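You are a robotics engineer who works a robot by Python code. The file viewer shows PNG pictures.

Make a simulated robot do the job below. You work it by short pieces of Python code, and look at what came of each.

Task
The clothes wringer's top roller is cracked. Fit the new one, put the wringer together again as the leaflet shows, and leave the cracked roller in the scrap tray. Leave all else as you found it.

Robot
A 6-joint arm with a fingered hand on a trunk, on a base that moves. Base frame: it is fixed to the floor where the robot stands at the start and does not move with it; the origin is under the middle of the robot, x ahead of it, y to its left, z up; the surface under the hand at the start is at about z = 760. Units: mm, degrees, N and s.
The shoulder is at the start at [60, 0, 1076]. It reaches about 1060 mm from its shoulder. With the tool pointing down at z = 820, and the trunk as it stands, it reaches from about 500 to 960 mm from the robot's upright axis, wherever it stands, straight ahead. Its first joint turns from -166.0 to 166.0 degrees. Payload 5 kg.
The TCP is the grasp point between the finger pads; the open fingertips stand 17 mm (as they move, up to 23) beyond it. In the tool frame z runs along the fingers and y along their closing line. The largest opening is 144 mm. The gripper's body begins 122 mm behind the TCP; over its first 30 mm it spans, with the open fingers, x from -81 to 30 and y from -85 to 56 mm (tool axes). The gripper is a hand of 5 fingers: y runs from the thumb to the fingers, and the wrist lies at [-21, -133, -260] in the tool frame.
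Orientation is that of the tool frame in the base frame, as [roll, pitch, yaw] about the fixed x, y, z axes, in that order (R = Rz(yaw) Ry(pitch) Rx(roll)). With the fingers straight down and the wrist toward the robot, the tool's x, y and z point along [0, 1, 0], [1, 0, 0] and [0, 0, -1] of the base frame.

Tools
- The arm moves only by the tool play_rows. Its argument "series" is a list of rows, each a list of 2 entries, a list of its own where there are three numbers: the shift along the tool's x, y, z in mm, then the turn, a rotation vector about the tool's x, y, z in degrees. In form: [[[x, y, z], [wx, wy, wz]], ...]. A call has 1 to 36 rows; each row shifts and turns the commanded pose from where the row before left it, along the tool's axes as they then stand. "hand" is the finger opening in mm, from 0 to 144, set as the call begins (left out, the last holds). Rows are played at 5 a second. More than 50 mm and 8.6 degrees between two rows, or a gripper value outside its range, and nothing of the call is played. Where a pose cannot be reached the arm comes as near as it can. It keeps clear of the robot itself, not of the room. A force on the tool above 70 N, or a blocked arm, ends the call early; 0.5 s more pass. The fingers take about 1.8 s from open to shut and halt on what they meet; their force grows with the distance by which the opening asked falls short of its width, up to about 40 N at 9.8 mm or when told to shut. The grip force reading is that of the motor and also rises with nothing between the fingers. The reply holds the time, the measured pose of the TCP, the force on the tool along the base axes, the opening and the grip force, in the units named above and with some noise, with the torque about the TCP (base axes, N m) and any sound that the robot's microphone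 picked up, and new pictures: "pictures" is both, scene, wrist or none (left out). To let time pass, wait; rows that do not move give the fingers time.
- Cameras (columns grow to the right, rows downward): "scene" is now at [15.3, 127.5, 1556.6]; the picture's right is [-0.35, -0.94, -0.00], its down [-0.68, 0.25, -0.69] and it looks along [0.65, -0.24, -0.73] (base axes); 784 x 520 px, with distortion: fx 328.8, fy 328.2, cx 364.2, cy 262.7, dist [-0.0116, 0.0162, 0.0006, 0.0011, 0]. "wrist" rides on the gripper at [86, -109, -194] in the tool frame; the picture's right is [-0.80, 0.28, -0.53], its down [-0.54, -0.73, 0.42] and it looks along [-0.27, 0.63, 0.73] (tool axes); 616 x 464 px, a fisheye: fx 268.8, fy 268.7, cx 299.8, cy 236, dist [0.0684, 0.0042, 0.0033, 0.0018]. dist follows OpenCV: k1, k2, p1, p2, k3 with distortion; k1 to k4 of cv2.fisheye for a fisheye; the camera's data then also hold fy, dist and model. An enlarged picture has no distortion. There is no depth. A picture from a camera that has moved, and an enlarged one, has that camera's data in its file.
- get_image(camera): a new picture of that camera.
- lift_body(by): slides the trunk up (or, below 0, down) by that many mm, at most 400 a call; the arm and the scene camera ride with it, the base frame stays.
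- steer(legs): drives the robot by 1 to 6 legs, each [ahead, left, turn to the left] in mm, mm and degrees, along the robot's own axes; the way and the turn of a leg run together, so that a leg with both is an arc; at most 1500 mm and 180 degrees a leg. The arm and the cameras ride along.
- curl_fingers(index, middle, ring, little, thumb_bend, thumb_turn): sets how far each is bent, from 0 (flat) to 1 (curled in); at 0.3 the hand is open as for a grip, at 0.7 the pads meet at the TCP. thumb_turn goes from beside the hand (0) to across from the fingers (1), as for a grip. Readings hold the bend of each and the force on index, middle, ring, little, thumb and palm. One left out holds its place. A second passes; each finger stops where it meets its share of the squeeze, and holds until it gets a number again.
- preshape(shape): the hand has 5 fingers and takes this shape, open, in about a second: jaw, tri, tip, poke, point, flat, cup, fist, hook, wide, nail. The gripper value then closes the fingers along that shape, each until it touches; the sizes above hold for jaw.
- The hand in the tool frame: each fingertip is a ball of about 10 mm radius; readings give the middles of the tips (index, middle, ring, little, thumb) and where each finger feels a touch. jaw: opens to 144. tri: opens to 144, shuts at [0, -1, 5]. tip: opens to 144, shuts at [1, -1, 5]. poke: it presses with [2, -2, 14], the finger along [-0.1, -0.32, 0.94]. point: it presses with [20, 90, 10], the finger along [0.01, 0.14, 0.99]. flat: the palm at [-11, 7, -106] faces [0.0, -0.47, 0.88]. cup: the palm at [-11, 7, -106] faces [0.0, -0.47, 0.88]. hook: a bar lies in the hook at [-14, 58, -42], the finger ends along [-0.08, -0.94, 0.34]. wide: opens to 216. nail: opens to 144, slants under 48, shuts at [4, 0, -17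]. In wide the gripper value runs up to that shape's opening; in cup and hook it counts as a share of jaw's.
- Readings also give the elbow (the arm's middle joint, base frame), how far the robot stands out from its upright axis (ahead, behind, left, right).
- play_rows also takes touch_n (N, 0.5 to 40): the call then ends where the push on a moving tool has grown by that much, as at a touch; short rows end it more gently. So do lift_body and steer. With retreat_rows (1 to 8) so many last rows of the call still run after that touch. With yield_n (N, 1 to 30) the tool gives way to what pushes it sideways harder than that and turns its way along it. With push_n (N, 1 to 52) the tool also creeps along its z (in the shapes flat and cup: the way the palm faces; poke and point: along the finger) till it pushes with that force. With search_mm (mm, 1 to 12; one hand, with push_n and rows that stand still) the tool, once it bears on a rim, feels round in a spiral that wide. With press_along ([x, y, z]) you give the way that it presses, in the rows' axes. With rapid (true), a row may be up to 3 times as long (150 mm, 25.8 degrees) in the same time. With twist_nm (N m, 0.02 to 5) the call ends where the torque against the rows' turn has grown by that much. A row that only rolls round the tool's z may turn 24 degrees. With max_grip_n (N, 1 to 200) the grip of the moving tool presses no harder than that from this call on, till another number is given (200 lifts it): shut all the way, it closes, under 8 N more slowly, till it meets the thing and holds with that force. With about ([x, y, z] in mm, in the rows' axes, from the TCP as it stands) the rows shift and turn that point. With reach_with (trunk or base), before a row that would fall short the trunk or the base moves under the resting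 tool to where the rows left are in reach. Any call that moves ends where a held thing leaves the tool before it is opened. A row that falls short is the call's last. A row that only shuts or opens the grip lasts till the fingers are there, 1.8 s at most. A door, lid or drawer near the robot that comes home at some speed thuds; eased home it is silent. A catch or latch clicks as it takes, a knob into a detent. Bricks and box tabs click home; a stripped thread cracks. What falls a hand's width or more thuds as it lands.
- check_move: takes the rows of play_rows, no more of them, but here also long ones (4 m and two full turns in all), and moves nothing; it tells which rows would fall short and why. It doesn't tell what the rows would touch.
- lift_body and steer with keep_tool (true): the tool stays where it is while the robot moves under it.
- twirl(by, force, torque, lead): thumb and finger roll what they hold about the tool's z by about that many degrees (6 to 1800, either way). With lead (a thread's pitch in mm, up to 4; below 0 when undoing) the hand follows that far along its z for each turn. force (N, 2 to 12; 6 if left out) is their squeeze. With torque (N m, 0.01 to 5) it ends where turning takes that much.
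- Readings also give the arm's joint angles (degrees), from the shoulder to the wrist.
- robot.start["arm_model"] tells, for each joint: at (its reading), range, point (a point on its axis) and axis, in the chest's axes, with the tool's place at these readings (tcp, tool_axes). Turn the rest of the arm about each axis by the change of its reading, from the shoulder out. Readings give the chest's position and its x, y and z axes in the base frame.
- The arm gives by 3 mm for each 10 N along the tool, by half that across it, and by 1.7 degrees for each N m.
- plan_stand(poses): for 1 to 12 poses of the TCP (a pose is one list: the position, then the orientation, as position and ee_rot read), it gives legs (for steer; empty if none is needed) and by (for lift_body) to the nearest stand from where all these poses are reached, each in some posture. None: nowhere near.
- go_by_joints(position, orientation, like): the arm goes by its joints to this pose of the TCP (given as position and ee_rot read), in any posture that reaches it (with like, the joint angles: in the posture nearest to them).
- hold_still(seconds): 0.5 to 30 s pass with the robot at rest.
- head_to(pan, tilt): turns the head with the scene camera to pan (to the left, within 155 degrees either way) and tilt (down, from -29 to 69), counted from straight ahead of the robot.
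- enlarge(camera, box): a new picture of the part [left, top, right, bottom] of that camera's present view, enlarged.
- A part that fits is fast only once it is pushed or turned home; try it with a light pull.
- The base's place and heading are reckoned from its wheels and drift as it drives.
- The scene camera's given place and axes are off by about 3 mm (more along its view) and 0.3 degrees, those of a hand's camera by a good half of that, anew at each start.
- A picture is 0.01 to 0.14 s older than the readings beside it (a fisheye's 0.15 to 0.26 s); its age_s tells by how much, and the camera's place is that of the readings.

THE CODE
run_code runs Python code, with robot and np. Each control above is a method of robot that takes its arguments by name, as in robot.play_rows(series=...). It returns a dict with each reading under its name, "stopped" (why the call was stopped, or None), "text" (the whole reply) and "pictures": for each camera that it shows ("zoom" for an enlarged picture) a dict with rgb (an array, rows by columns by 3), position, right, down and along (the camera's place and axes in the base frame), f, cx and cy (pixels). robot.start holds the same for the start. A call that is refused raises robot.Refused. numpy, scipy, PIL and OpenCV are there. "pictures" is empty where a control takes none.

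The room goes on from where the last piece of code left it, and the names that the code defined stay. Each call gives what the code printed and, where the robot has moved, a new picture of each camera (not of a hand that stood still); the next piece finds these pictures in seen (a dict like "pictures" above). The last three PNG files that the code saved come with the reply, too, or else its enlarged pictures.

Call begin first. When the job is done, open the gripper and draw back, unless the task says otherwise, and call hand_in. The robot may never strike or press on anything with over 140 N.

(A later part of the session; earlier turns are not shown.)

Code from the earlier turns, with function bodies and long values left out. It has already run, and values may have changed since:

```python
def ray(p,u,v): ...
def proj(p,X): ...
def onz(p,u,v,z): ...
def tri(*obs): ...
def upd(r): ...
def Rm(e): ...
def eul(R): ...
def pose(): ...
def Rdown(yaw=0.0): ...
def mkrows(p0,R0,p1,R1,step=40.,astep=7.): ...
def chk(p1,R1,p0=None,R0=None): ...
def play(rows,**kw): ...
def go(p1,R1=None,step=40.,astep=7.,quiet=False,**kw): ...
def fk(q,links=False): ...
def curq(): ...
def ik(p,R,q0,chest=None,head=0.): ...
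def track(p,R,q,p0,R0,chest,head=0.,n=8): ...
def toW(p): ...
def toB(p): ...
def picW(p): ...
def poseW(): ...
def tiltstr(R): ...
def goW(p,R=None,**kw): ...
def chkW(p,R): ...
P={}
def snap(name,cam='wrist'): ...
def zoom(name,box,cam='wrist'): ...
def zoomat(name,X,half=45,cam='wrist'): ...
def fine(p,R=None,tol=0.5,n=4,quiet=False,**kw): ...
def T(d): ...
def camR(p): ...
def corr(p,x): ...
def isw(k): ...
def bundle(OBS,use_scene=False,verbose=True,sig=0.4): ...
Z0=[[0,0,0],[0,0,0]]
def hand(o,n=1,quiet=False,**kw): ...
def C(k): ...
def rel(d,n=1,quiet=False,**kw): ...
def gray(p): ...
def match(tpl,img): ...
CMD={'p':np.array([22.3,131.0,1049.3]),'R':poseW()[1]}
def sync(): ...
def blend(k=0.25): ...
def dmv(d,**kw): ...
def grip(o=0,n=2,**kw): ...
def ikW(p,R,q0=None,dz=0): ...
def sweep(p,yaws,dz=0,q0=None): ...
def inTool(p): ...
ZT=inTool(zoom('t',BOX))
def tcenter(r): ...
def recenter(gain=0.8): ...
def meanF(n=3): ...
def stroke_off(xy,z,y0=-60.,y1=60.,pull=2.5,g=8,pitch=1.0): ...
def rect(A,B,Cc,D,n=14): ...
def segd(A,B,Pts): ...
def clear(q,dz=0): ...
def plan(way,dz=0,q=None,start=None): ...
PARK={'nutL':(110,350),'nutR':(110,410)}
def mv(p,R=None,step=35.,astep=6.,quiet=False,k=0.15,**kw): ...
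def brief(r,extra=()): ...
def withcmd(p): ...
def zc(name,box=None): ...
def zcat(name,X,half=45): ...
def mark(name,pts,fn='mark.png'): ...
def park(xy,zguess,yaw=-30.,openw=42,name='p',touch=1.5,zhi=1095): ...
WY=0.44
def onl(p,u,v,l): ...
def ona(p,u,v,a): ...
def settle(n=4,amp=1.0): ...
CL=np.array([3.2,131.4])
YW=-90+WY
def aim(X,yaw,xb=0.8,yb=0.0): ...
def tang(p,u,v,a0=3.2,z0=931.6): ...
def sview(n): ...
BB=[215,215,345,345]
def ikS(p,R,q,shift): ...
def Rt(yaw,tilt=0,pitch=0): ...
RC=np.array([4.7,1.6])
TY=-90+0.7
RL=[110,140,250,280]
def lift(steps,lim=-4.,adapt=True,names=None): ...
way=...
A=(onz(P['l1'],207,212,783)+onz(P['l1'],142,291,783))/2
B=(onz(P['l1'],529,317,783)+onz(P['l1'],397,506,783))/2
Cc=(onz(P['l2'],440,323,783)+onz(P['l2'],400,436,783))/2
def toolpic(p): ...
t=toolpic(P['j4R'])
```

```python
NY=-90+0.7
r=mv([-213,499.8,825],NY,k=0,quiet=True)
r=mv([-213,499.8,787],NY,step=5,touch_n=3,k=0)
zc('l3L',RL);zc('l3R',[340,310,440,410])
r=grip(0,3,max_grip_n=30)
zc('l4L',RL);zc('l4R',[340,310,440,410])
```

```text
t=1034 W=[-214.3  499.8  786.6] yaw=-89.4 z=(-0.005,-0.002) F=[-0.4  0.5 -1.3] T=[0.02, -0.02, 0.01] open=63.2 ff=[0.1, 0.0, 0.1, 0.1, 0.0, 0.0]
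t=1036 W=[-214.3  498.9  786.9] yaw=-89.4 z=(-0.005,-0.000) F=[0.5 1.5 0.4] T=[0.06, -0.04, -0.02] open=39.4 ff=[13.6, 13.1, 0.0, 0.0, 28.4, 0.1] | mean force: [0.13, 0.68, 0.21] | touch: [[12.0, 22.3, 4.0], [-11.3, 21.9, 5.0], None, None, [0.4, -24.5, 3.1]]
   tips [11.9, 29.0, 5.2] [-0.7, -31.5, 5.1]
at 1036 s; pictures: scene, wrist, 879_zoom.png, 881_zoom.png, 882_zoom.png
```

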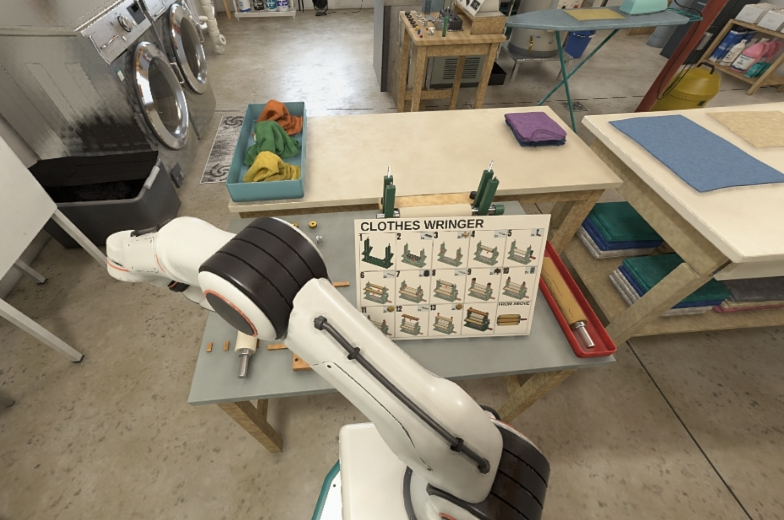

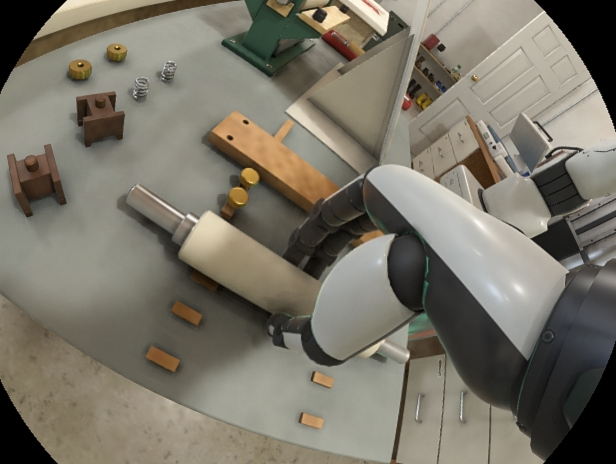

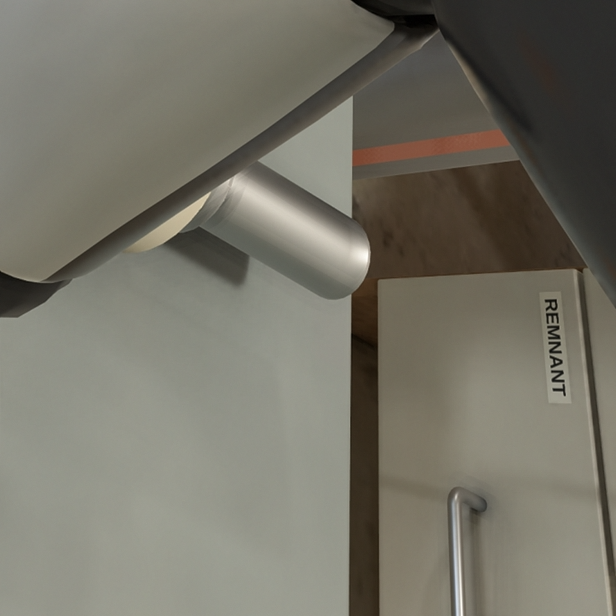

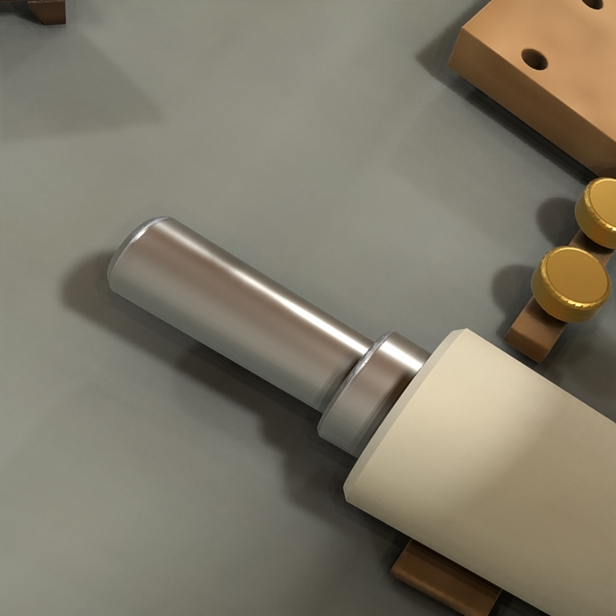

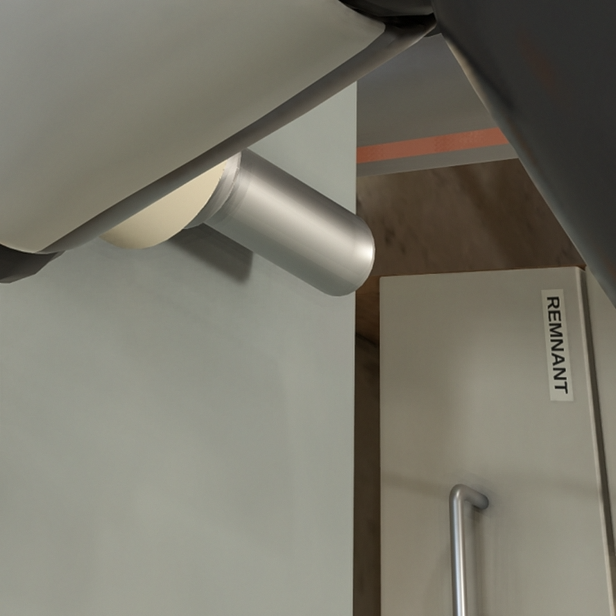

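```python
ok=lift((5,10),lim=-14,adapt=False);assert ok
for p,y in [([-213,499,900],NY),([-213,495,980],-88.),([-200,450,1080],-65.),([-100,300,1090],-45.),([*RC,1090],WY)]:
    r=mv(p,y,step=20,astep=4,quiet=True);assert not r['stopped']
r=mv([*RC,1060],WY,step=10);settle()
zc('m1L',RL);zc('m1R',[340,310,440,410]);zoom('sm1',[370,120,530,225],'scene')
```

```text
[-213.   499.8  792. ] [-215.1  497.7  789.7] [-0.1  0.2 -6.8] [-0.01, 0.03, 0.01] 38.7 [13.7, 13.1, 0.0, 0.1, 26.7, 0.0] [[11.6, 22.0, 5.3], [-12.2, 22.3, 6.0], None, None, [0.1, -24.0, 3.1]]
[-213.   499.8  802. ] [-214.   496.5  801.9] [ 0.3  0.1 -9. ] [-0.01, 0.03, 0.01] 38.7 [13.7, 13.1, 0.0, 0.0, 26.8, 0.0] [[13.9, 22.2, 5.0], [-13.0, 21.9, 5.0], None, None, [0.0, -24.1, 3.3]]
t=1052 W=[   4.2    0.3 1061.1] yaw=0.2 z=(-0.005,0.002) F=[-0.7  0.2 -9.3] T=[0.02, -0.03, 0.01] open=37.8 ff=[13.2, 13.4, 0.0, 0.0, 26.9, 0.0] | touch: [[11.5, 21.8, 6.3], [-12.8, 22.2, 5.1], None, None, [-0.6, -24.4, 3.3]]
  settle [-1.7 -1.8 -0.4] [0.3, 0.1, 0.24]
at 1054 s; pictures: scene, wrist, 899_zoom.png, 900_zoom.png, 901_zoom.png
```

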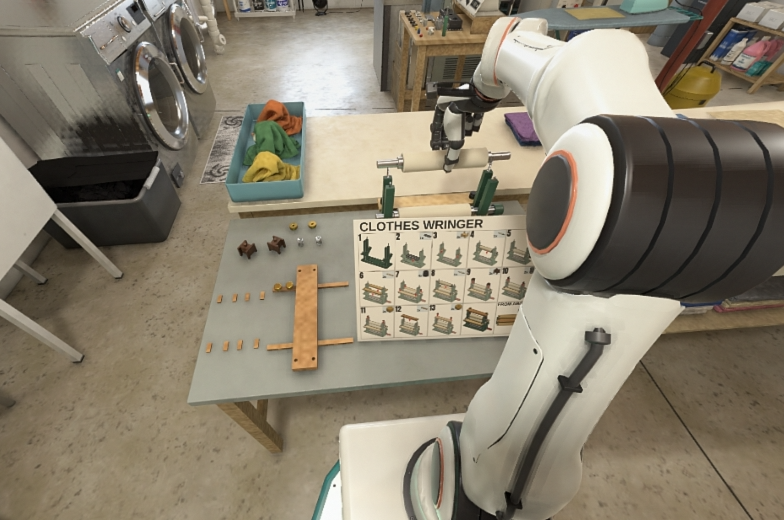

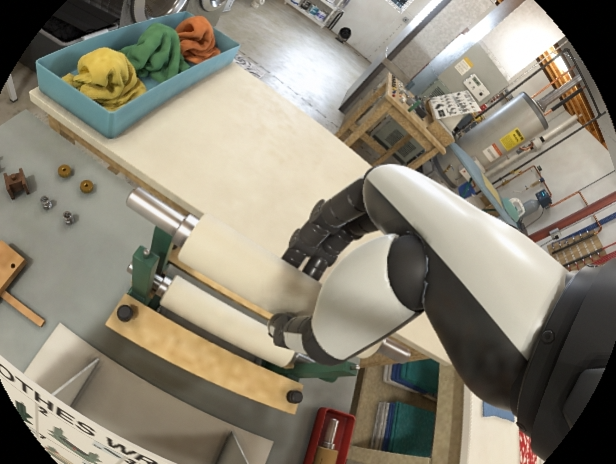

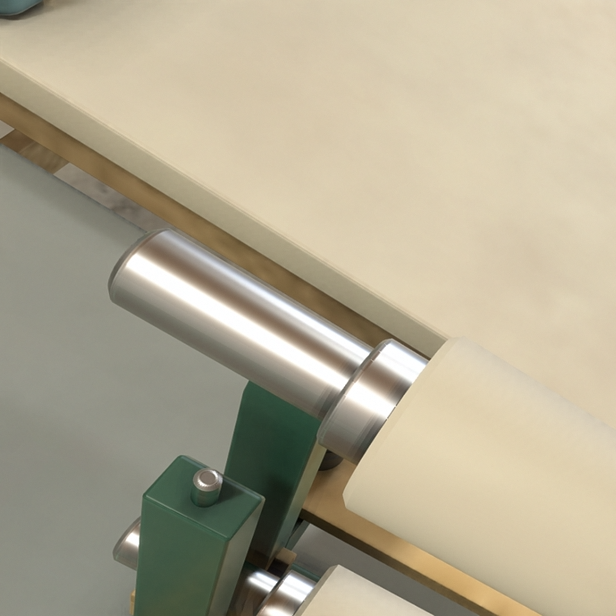

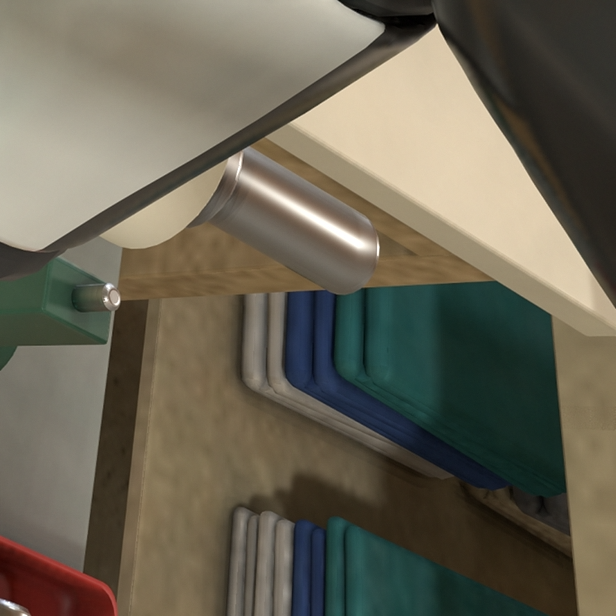

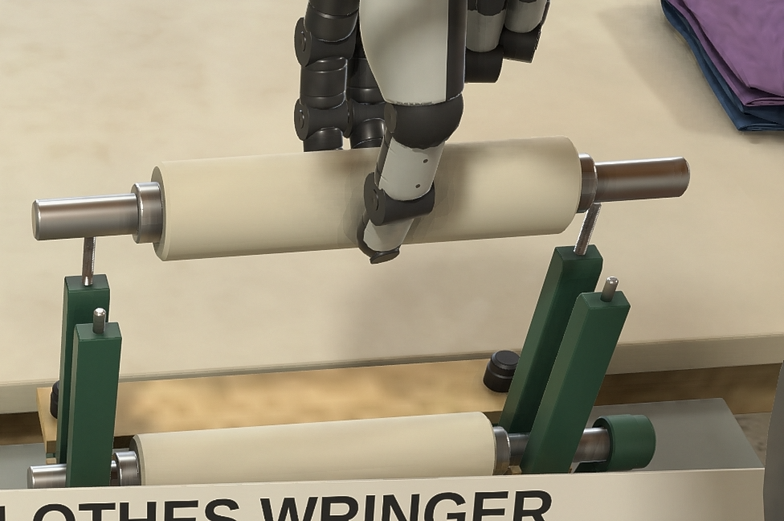

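```python
def rollerpose(kL,kR,eL,eR,pL,pR,zt=None):
    tL,tR=toolpic(P[kL]),toolpic(P[kR])
    zs=np.linspace(-4,10,141)
    if zt is None: zt=zs[np.argmin([abs(onz(tL,*eL,z)[0]-onz(tR,*eR,z)[0]-315.5) for z in zs])]
    A,B=onz(tL,*eL,zt),onz(tR,*eR,zt)
    zp=zs*0+np.linspace(-90,70,141)
    zp=zp[np.argmin([abs(np.linalg.norm(onz(tL,*pL,z)-onz(tR,*pR,z))-258.6) for z in zp])]
    a,b=onz(tL,*pL,zp),onz(tR,*pR,zp)
    f=lambda x: B+(A-B)*(x-B[0])/(A[0]-B[0])
    print('zt %.1f'%zt,'ends',A,B,'pins',a,b,'| shaft-pin y: L %.1f R %.1f; x centre off %.1f'%(f(a[0])[1]-a[1],f(b[0])[1]-b[1],(A[0]+B[0]-a[0]-b[0])/2))
t1,t2=toolpic(P['j4L']),toolpic(P['j4R']);print(np.linalg.norm(onz(t1,224,404,5.5)-onz(t2,255,291,5.5)))
rollerpose('j4L','j4R',(153,254.5),(343,250.5),(224,404),(255,291))
rollerpose('m1L','m1R',(140.5,264.5),(350,253.5),(208,478),(115,297))
```

```text
260.2736039446987
zt 4.1 ends [157.5   0.1   4.1] [-158.     0.5    4.1] pins [127.7 -20.8   3.7] [-130.2  -18.9    3.7] | shaft-pin y: L 20.9 R 19.4; x centre off 1.0
zt 2.6 ends [157.1  -4.2   2.6] [-158.5   -0.     2.6] pins [128.3 -19.8  46. ] [-130.1  -18.7   46. ] | shaft-pin y: L 16.0 R 18.3; x centre off 0.2
at 1054 s; pictures: none, as the robot has not moved
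```

```python
RT=np.array([RC[0]+2.85,RC[1]+0.3]);RY=WY-0.5
r=mv([*RT,1058],RY,k=0,quiet=True)
r=mv([*RT,1019],RY,step=4,touch_n=3,k=0)
zc('m2L',RL);zc('m2R',[340,310,440,410]);zoom('sm2',[370,130,530,225],'scene')
```

```text
t=1057 W=[   7.9    3.4 1020.6] yaw=0.1 z=(0.003,0.000) F=[ 0.6 -0.4 -8.9] T=[-0.01, -0.0, 0.02] open=38.1 ff=[14.1, 12.7, 0.0, 0.0, 27.2, 0.0] | touch: [[11.5, 22.5, 6.1], [-12.8, 22.0, 6.0], None, None, [-0.5, -24.3, 4.3]]
at 1057 s; pictures: scene, wrist, 905_zoom.png, 906_zoom.png, 907_zoom.png
```

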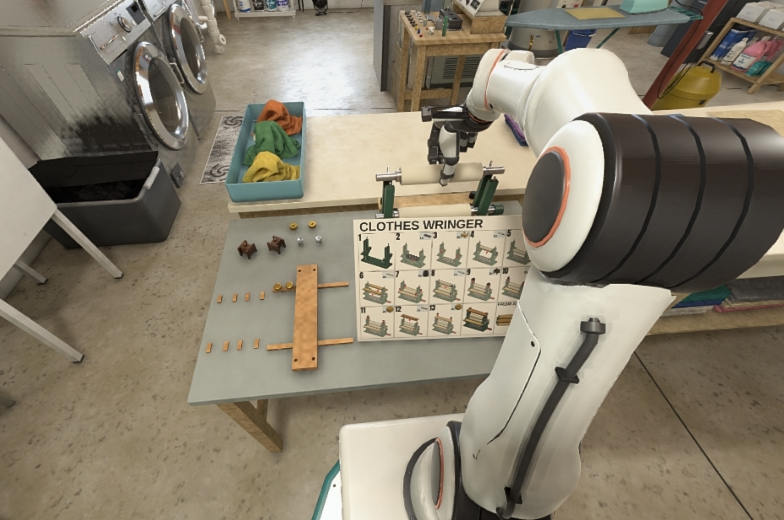

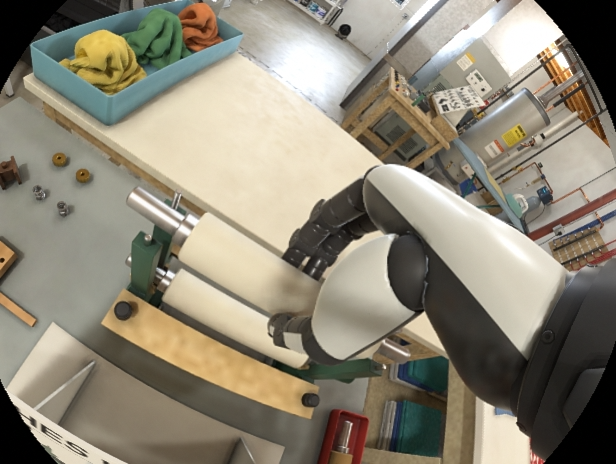

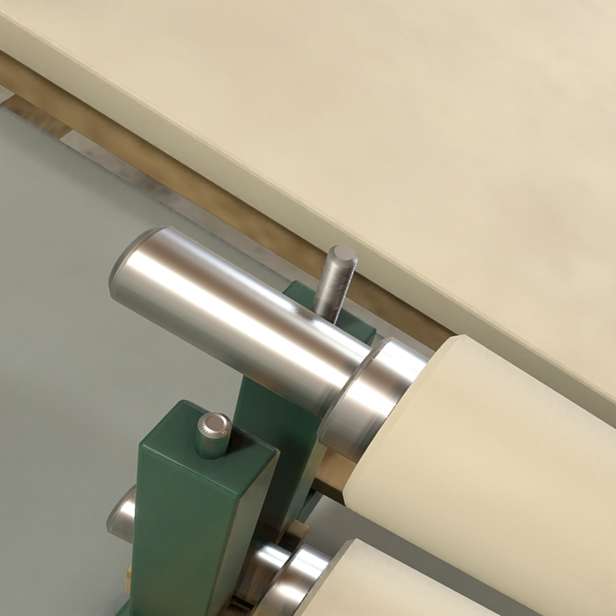

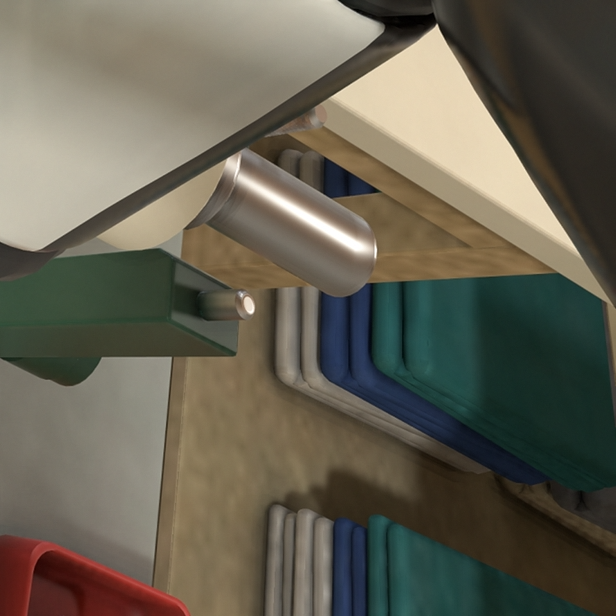

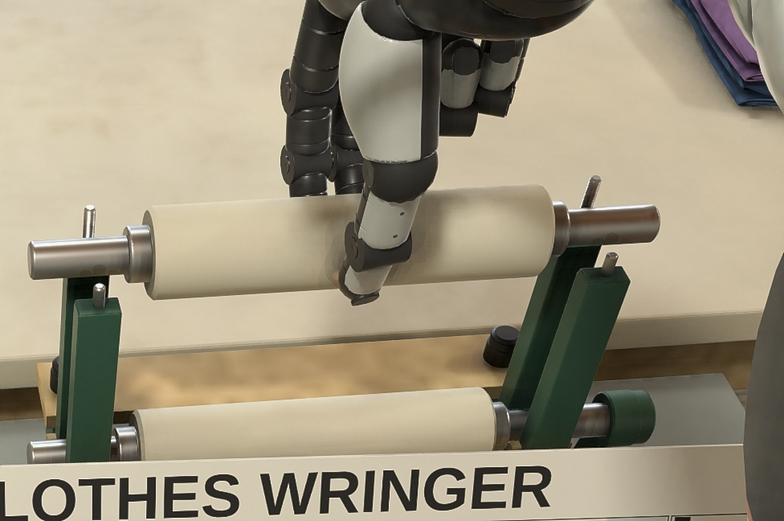

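```python
rollerpose('m2L','m2R',(140,263),(347,257),(215,423),(249,304))
RT=RT+[-0.8,-1.3]
r=mv([*RT,1019],RY,k=0,quiet=True)
for z in (1000,980,960,942):
    r=mv([*RT,z],RY,step=3,touch_n=4,k=0);F,r2=meanF();print(F,r2['wrist_torque'])
    if r['stopped']: break
zc('m3L',RL);zoom('sm3',[370,155,510,225],'scene')
```

```text
zt 3.0 ends [157.5  -3.7   3. ] [-158.   -1.    3.] pins [127.  -24.2   6. ] [-131.2  -21.2    6. ] | shaft-pin y: L 20.8 R 19.9; x centre off 1.8
t=1060 W=[  9.    1.9 999.9] yaw=0.1 z=(0.002,0.002) F=[ 0.  0. -8.] T=[0.05, -0.02, 0.01] open=38.1 ff=[14.3, 12.2, 0.0, 0.0, 27.5, 0.1] | touch: [[12.3, 22.1, 6.2], [-12.6, 21.7, 6.0], None, None, [-0.4, -24.0, 4.5]]
[-0.7 -0.2 -8.4] [0.01, -0.02, 0.05]
t=1062 W=[  7.2   2.6 979.3] yaw=0.1 z=(0.002,0.000) F=[-1.5  1.1 -7.6] T=[0.03, 0.03, 0.01] open=37.7 ff=[13.8, 12.4, 0.1, 0.1, 27.7, 0.0] | touch: [[11.5, 22.5, 6.0], [-12.8, 21.9, 6.5], None, None, [-0.1, -24.1, 4.7]]
[-0.5  0.4 -8.6] [0.0, -0.01, 0.03]
t=1065 W=[  7.7   1.4 958.9] yaw=0.1 z=(0.002,0.000) F=[ 0.1  0.3 -9. ] T=[0.02, 0.03, -0.01] open=37.7 ff=[14.0, 12.7, 0.0, 0.0, 26.9, 0.0] | touch: [[11.6, 21.5, 6.2], [-12.4, 22.4, 5.9], None, None, [0.1, -24.3, 4.0]]
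[-0.1  0.1 -8.8] [0.01, -0.01, 0.03]
t=1067 W=[  7.2   1.1 941.5] yaw=0.2 z=(0.002,0.000) F=[-0.6  0.3 -8.9] T=[-0.04, -0.01, 0.04] open=37.7 ff=[14.0, 12.2, 0.0, 0.1, 26.7, 0.0] | touch: [[12.0, 22.5, 6.2], [-12.8, 22.3, 6.0], None, None, [0.3, -23.8, 4.5]]
[-0.5  0.1 -8.8] [-0.01, 0.0, 0.11]
at 1068 s; pictures: scene, wrist, 918_zoom.png, 919_zoom.png
```

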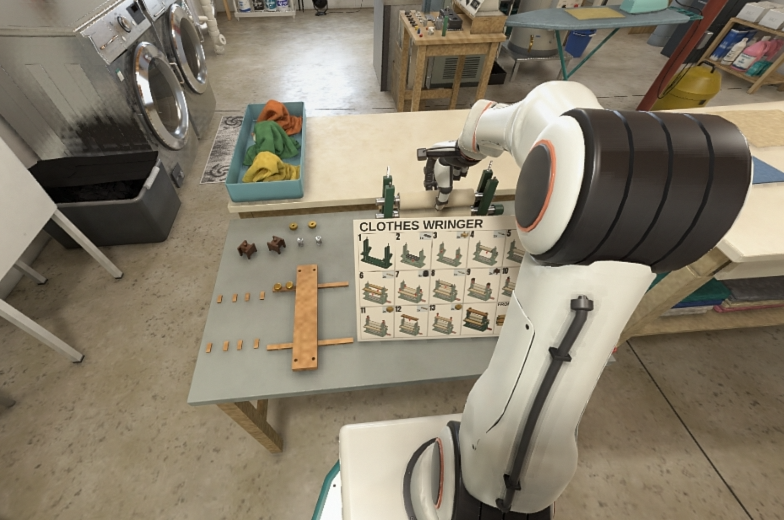

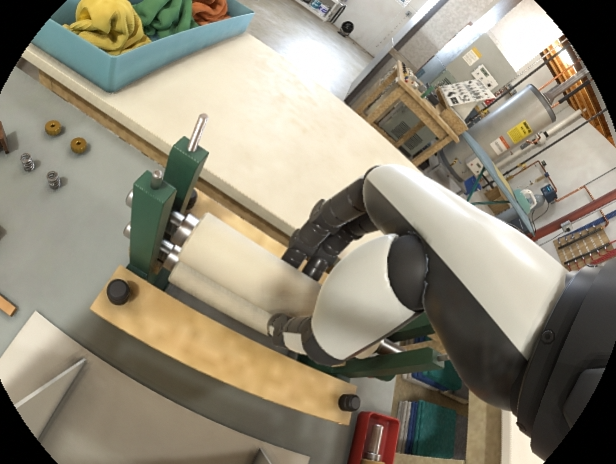

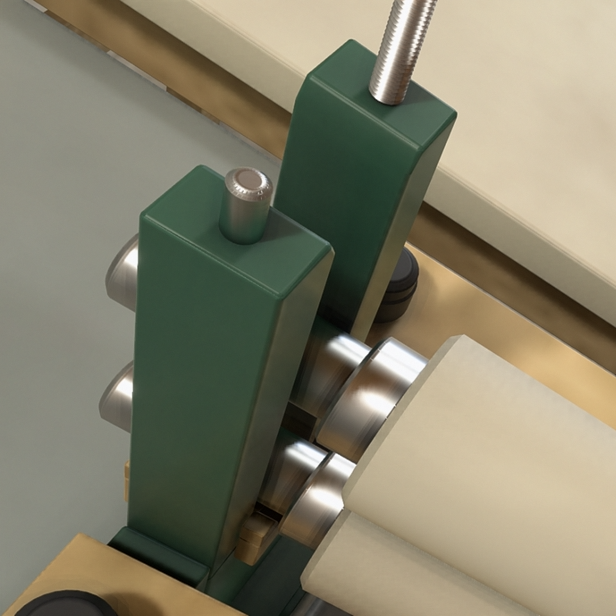

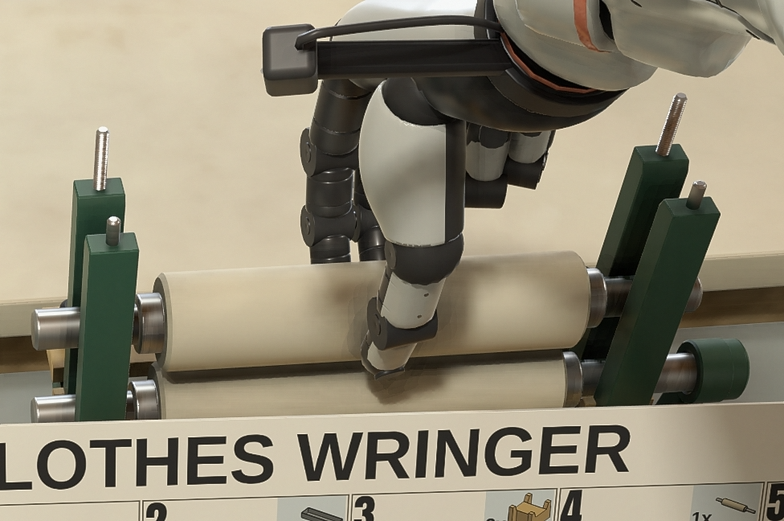

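```python
RT=RT+[-0.4,-0.3]
r=mv([*RT,926],RY,step=1,touch_n=7,k=0)
F,r=meanF();print(F,r['wrist_torque'])
for i in range(3):
    if F[2]<-2.5: dmv([0,0,-1],k=0,quiet=True);F,r=meanF();print(CMD['p'],F,r['wrist_torque'])
r=upd(robot.play_rows(series=[Z0]*3,hand=0,max_grip_n=8));brief(r)
hand(52,2,quiet=True);hand(68,2)
zc('m4L',RL);zoom('sm4',[370,155,510,225],'scene')
r=mv([*RT,1000],RY,step=10);r=mv([*RT,1090],RY)
```

```text
t=1070 W=[  7.    4.  936.7] yaw=0.2 z=(0.002,0.000) F=[-0.7  1.3 -6. ] T=[0.04, 0.04, 0.09] open=37.9 ff=[14.5, 12.8, 0.0, 0.0, 27.8, 0.0] STOP:stopped in row 11: the force on the tool changed by as much as was asked; the commanded pose now lies on the r | touch: [[11.6, 21.1, 6.0], [-13.0, 20.5, 5.6], None, None, [-0.4, -23.7, 5.6]]
[-0.5  1.4 -5.9] [0.03, 0.03, 0.07]
[  6.6   0.5 935.8] [-0.9  1.5 -6.1] [0.01, -0.01, 0.0]
[  6.6   0.5 934.8] [-0.8  2.7 -4.2] [0.02, -0.01, 0.07]
[  6.6   0.5 933.8] [-1.2  3.1 -2.6] [0.03, 0.04, 0.05]
t=1075 W=[  7.5   3.7 936.8] yaw=0.0 z=(0.003,-0.002) F=[-1.2  0.   1.3] T=[-0.01, 0.03, -0.05] open=38.7 ff=[4.5, 4.2, 0.0, 0.1, 9.1, 0.0] | mean force: [-0.62, 1.81, -0.86] | touch: [[11.5, 20.9, 5.7], [-12.0, 20.6, 5.4], None, None, [0.3, -25.6, 5.3]]
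t=1079 W=[  6.8   3.  937.3] yaw=0.1 z=(0.002,0.000) F=[-0.3 -0.6  0.1] T=[0.02, -0.01, -0.02] open=66.8 ff=[0.1, 0.1, 0.0, 0.0, 0.0, 0.0] | mean force: [0.09, -0.34, -0.03] | fingertips: [[11.4, 42.7, 5.8], [-13.6, 44.3, 6.2], [-35.6, -10.3, -78.9], [-51.4, -11.5, -88.2], [-0.3, -45.3, 4.3]]
t=1081 W=[  7.1   2.2 999.7] yaw=0.1 z=(0.003,-0.002) F=[-0.6 -0.5  0.5] T=[0.0, -0.02, 0.01] open=66.9 ff=[0.1, 0.0, 0.0, 0.0, 0.0, 0.0]
t=1082 W=[   6.4    0.6 1093.2] yaw=0.1 z=(0.003,-0.002) F=[ 1.1  0.2 -0.6] T=[-0.0, 0.02, 0.0] open=66.9 ff=[0.1, 0.0, 0.0, 0.0, 0.0, 0.1]
at 1082 s; pictures: scene, wrist, 932_zoom.png, 933_zoom.png
```

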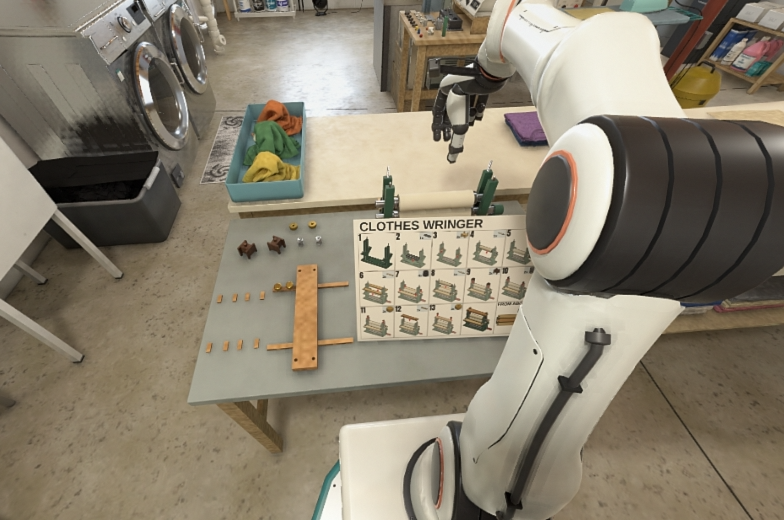

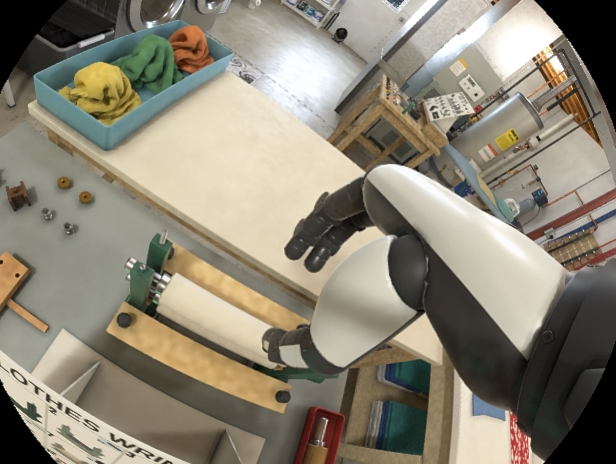

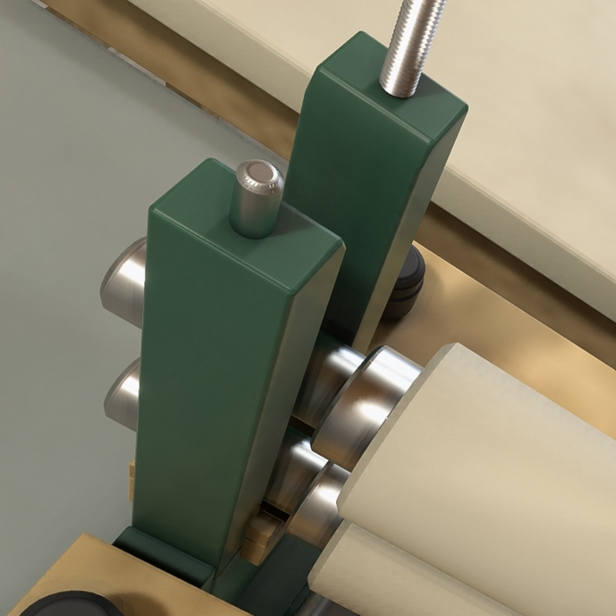

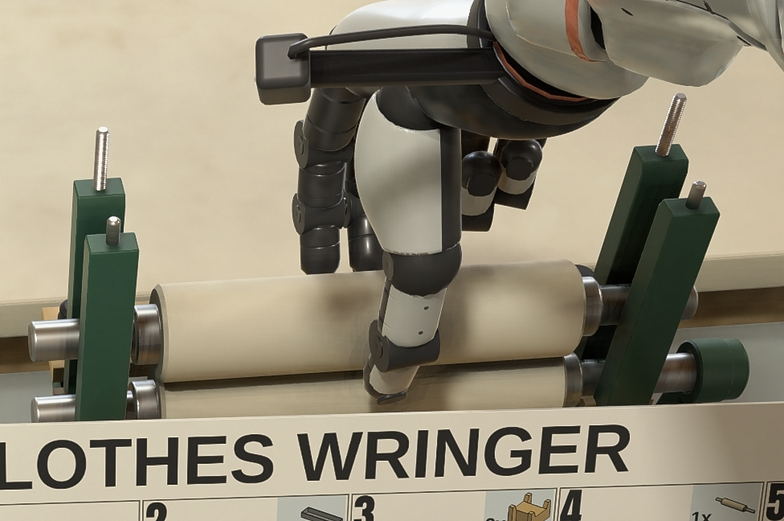

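```python
r=upd(robot.lift_body(by=-50,keep_tool=True));sync()
r=mv([*RC,1000],WY,step=15,quiet=True);settle()
r=mv([*RC,935.5],WY,step=5,touch_n=3,k=0)
r=grip(0,3,max_grip_n=25)
r=dmv([0,0,2.5],k=0)
r=dmv([0,-2.3,0],k=0,step=0.8);F,r=meanF();print(F)
zoom('sm5',[367,140,507,210],'scene')
```

```text
settle [1.  1.1 0.3] [-0.02, 0.1, -0.16]
t=1090 W=[  5.7   0.7 933.5] yaw=0.6 z=(-0.000,0.002) F=[-0.5  0.5  0.1] T=[0.0, -0.01, 0.0] open=66.9 ff=[0.1, 0.0, 0.0, 0.1, 0.0, 0.0]
t=1093 W=[  6.    0.8 933.4] yaw=0.6 z=(0.002,0.002) F=[1.8 0.2 0.1] T=[-0.01, 0.01, 0.0] open=39.9 ff=[12.0, 11.4, 0.0, 0.1, 21.3, 0.1] | mean force: [0.91, -0.17, 0.1] | touch: [[12.2, 21.9, 5.0], [-13.4, 20.6, 5.4], None, None, [0.0, -23.7, 4.4]]
   tips [11.3, 28.3, 4.5] [0.0, -32.1, 3.7]
t=1093 W=[  6.    0.8 933.6] yaw=0.6 z=(-0.002,0.002) F=[ 2.3 -0.6 -4.6] T=[-0.03, -0.04, -0.01] open=39.7 ff=[11.8, 11.2, 0.0, 0.1, 20.7, 0.1] | touch: [[12.5, 21.8, 4.8], [-12.7, 20.6, 4.6], None, None, [-0.3, -24.1, 4.0]]
t=1094 W=[  3.7  -2.5 935. ] yaw=0.6 z=(-0.000,0.002) F=[ 0.4  1.3 -6.9] T=[-0.01, -0.02, 0.0] open=39.5 ff=[11.3, 10.8, 0.0, 0.1, 21.0, 0.1] | touch: [[12.0, 21.1, 5.2], [-13.0, 21.1, 4.2], None, None, [0.0, -24.1, 4.2]]
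[ 0.9  0.7 -8. ]
at 1094 s; pictures: scene, wrist, 949_zoom.png
```

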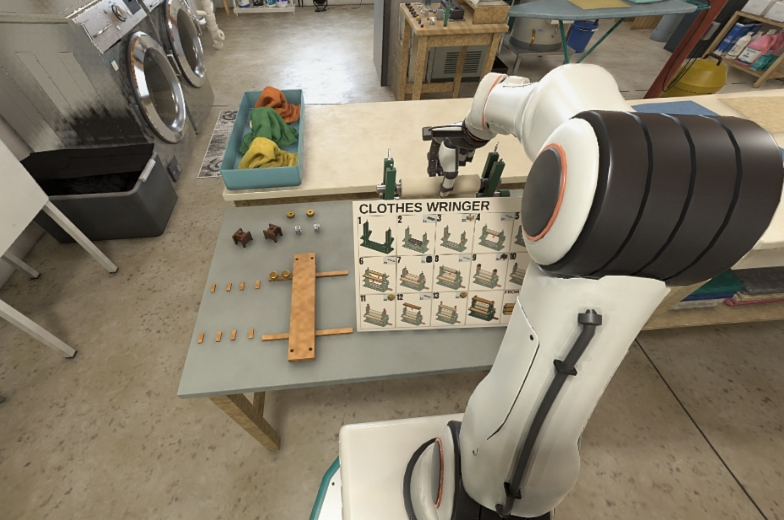

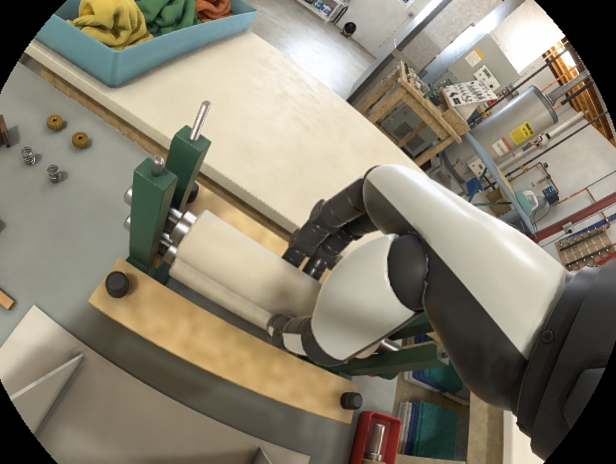

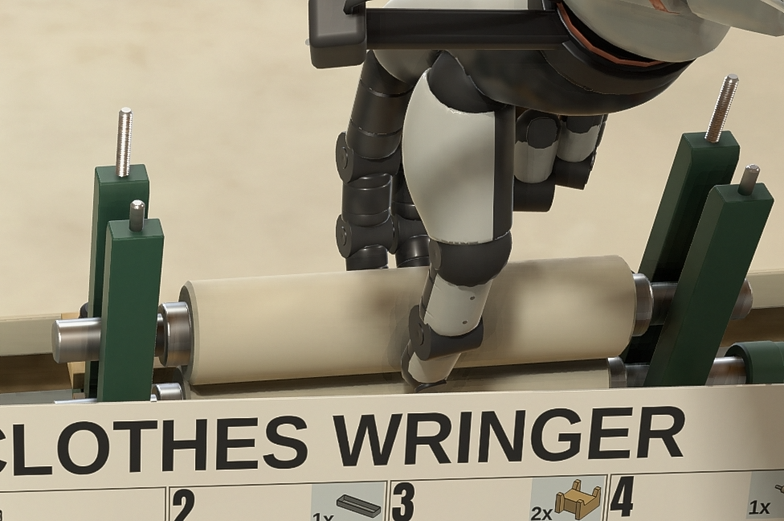

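```python
r=dmv([0,0,-2.8],k=0,step=1);F,r=meanF();print(F)
r=upd(robot.play_rows(series=[Z0]*3,hand=0,max_grip_n=8))
hand(52,2,quiet=True);hand(68,2,quiet=True)
r=mv([*RC,1000],WY,step=10,quiet=True)
hand(43,2,quiet=True)
r=mv([60,40,992],0.,step=15,quiet=True)
zcat('n20',[3,115,960],45)
r=mv([60,40,1075],0.,quiet=True)
r=mv([60,-220,1075],0.,quiet=True)
r=mv([60,-200,1020],0.,quiet=True,step=10,touch_n=3)
zcat('n21',[5,-115,960],45)
```

```text
t=1095 W=[  3.9  -2.6 934.9] yaw=0.2 z=(0.002,-0.002) F=[ 0.7 -0.1  0.2] T=[-0.02, 0.04, 0.09] open=39.3 ff=[11.3, 11.1, 0.0, 0.0, 22.2, 0.0] | touch: [[12.0, 20.6, 4.4], [-12.9, 21.4, 5.1], None, None, [0.3, -24.4, 4.2]]
[-0.2  0.   0.1]
at 1111 s; pictures: scene, wrist, 960_zoom.png, 965_zoom.png
```

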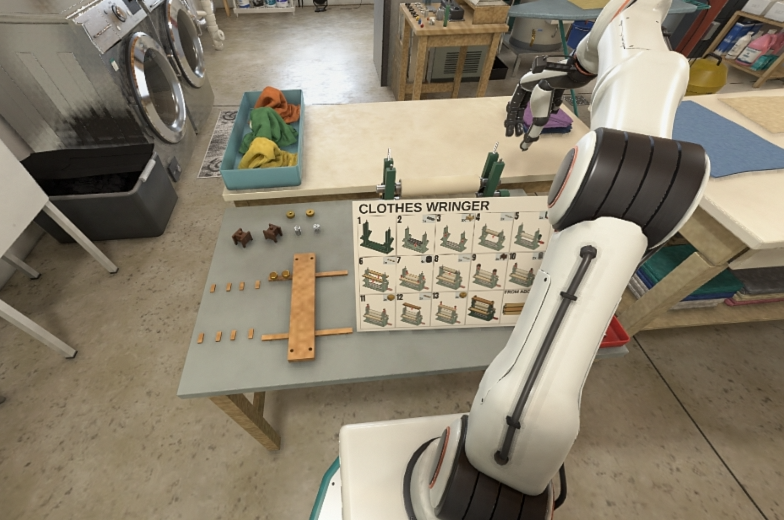

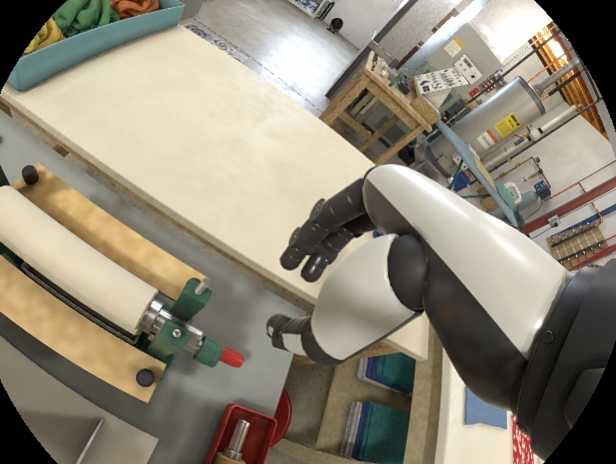

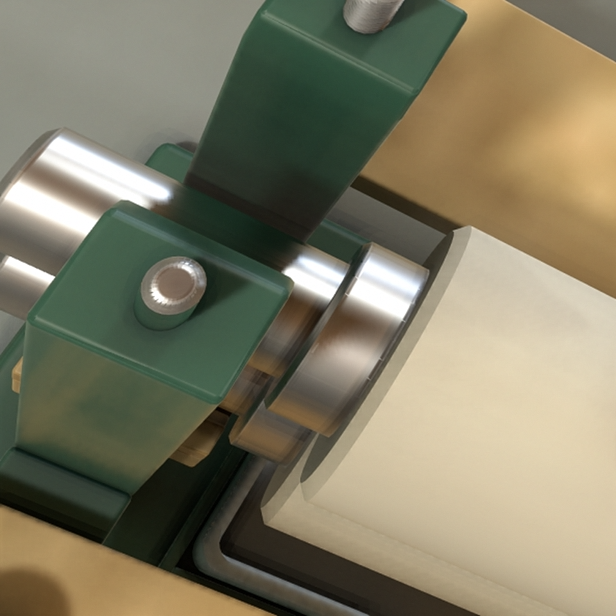

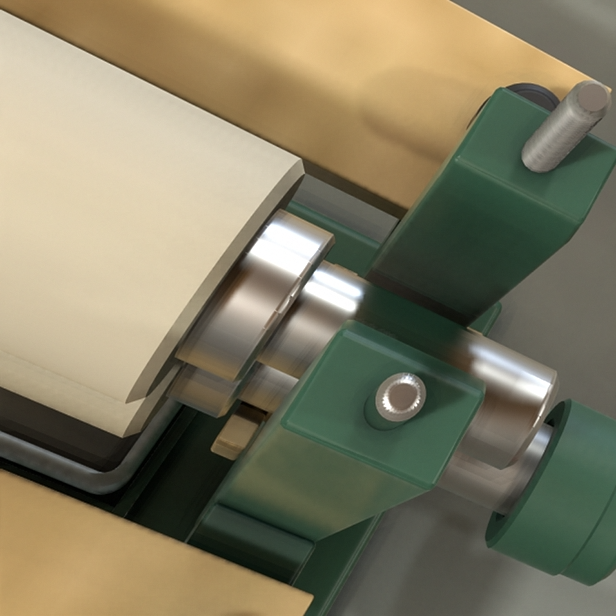

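```python
for k,c1,c2,pin in (('g2',(384,232),(280,392),(169,289)),('n20',(371,241),(268,406),(176,284)),('n21',(335,236),(237,381),(401,396))):
    c=(onz(P[k],*c1,932.5)+onz(P[k],*c2,932.5))/2;pn=onz(P[k],*pin,1013);print(k,c,pn,c-pn)
```

```text
g2 [  5.3 111.2 932.5] [ -17.1  130.9 1013. ] [ 22.4 -19.7 -80.5]
n20 [  3.3 111.6 932.5] [ -16.2  130.5 1013. ] [ 19.5 -18.8 -80.5]
n21 [   3.9 -109.8  932.5] [ -15.  -129.1 1013. ] [ 18.9  19.3 -80.5]
at 1111 s; pictures: none, as the robot has not moved
```

```python
r=mv([60,-200,1085],0.,quiet=True)
r=mv([20,330,1085],-30.,quiet=True)
hand(50,2,quiet=True)
pk=PARK['blkL'];print(pk)
r=mv([*pk[:2],850],-30.,quiet=True);settle()
r=mv([*pk[:2],pk[2]],-30.,step=6,touch_n=2.5,k=0)
zc('o1',BB)
def shift(ref,cur,box):
    x0,y0,x1,y1=box;u,s=match(gray(P[ref])[y0:y1,x0:x1],gray(P[cur]));return u-[x0,y0],s
def tooloff(ref,cur,box,zt,uv=None):
    d,s=shift(ref,cur,box);t=toolpic(P[cur]);c=np.array([(box[0]+box[2])/2,(box[1]+box[3])/2]) if uv is None else np.array(uv)
    o=onz(t,*(c+d),zt)-onz(t,*c,zt);print('  match %.2f px'%s,d,'tool offset',o);return o
o=tooloff('h7','o1',(260,270,420,440),2)
```

```text
[ 29.7 454.8 796.8]
  settle [ 2.3 -1.  -1.1] [-0.1, -0.0, 0.3]
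t=1125 W=[ 30.3 453.9 796.1] yaw=-29.7 z=(0.001,-0.002) F=[-0.5  0.7 -0.3] T=[-0.01, -0.04, 0.0] open=50.9 ff=[0.0, 0.1, 0.0, 0.0, 0.0, 0.0]
  match 0.95 px [-3.3 17.8] tool offset [-0.6 -3.6 -0. ]
at 1125 s; pictures: scene, wrist, 977_zoom.png
```

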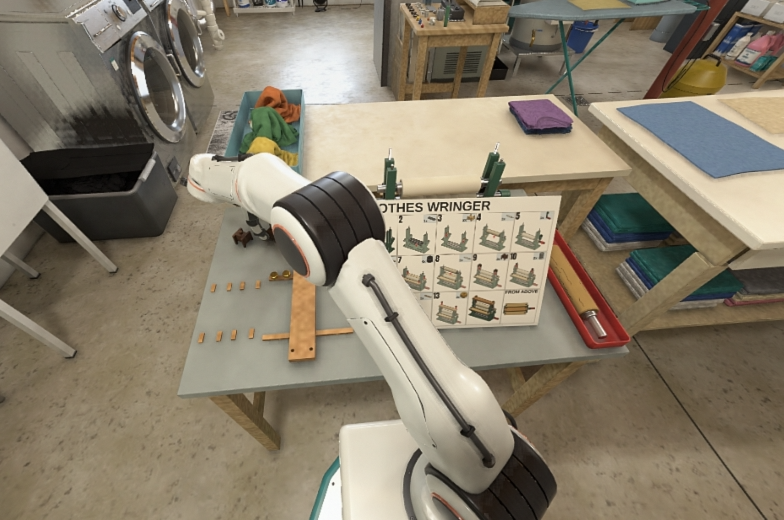

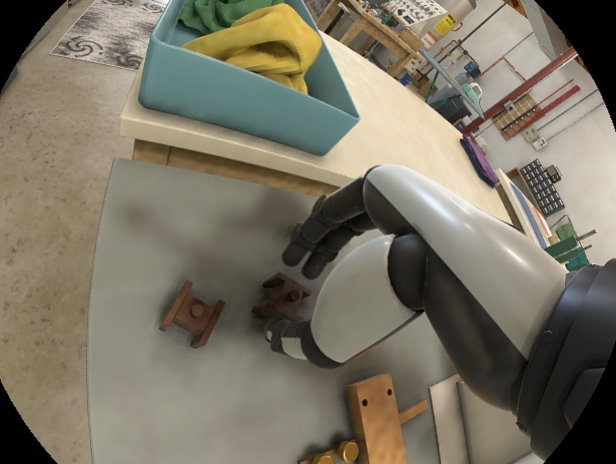

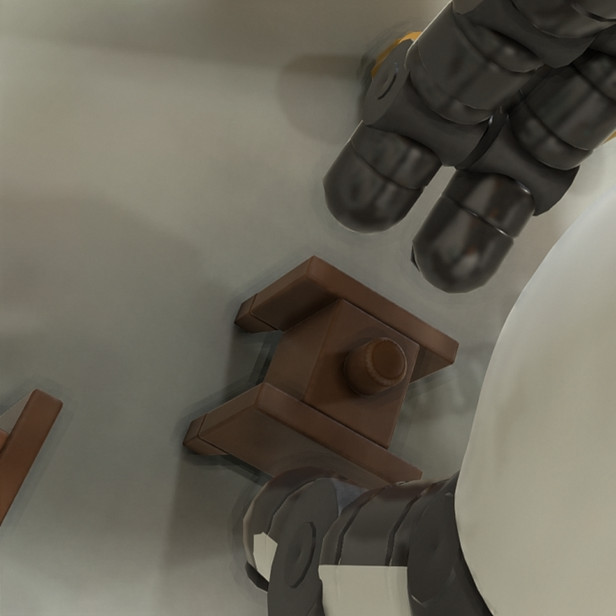

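```python
def servo(ref,cur,box,zt,cambox,tol=0.6,n=5,bias=(0,0),minscore=0.7):
    for i in range(n):
        zc(cur,cambox);d,s=shift(ref,cur,box);o=tooloff(ref,cur,box,zt)-np.array([*bias,0])
        assert s>minscore and np.linalg.norm(o)<8
        if np.linalg.norm(o[:2])<tol: return True
        if i<n-1: mv(CMD['p']+(CMD['R']@[o[0],o[1],0])*[.85,.85,0],k=0,quiet=True)
    return False
servo('h7','o1',(260,270,420,440),2,BB)
r=grip(0,3,max_grip_n=8);assert tcenter(r) is not None
r=dmv([0,0,15],step=4,k=0,quiet=True)
zc('o2',BB);tooloff('h5','o2',(290,280,430,420),2)
r=mv([*CMD['p'][:2],900],-30.,quiet=True)
r=mv([20,330,1080],-30.,quiet=True)
r=mv([*CL,1080],YW,quiet=True);settle()
r=mv([*CL,1070],YW,k=0,quiet=True)
zc('o3',BB)
```

```text
match 0.95 px [-3.3 17.8] tool offset [-0.6 -3.6  0. ]
  match 0.96 px [4.7 2.2] tool offset [-1.1  0.1  0. ]
  match 0.96 px [ 2.5 -3.4] tool offset [-0.2  0.9 -0. ]
  match 0.97 px [ 0.6 -4.5] tool offset [0.2 0.9 0. ]
  match 0.97 px [-1.1  0.1] tool offset [ 0.2 -0.1  0. ]
t=1129 W=[ 26.8 452.6 796.3] yaw=-29.7 z=(0.001,-0.002) F=[-0.1  0.6 -0.4] T=[-0.01, -0.02, -0.02] open=32.8 ff=[3.0, 3.8, 0.0, 0.0, 6.7, 0.0] | mean force: [-0.07, -0.09, 0.41] | touch: [[11.8, 16.5, 5.0], [-12.4, 16.8, 5.2], None, None, [1.0, -18.4, 3.9]]
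   tips [11.5, 25.1, 4.8] [0.1, -27.0, 4.6]
  match 0.86 px [-4. -1.] tool offset [ 0.9 -0.3  0. ]
  settle [ 0.3 -1.   1.1] [-0.25, 0.0, -0.06]
at 1139 s; pictures: scene, wrist, 987_zoom.png, 990_zoom.png, 1000_zoom.png
```

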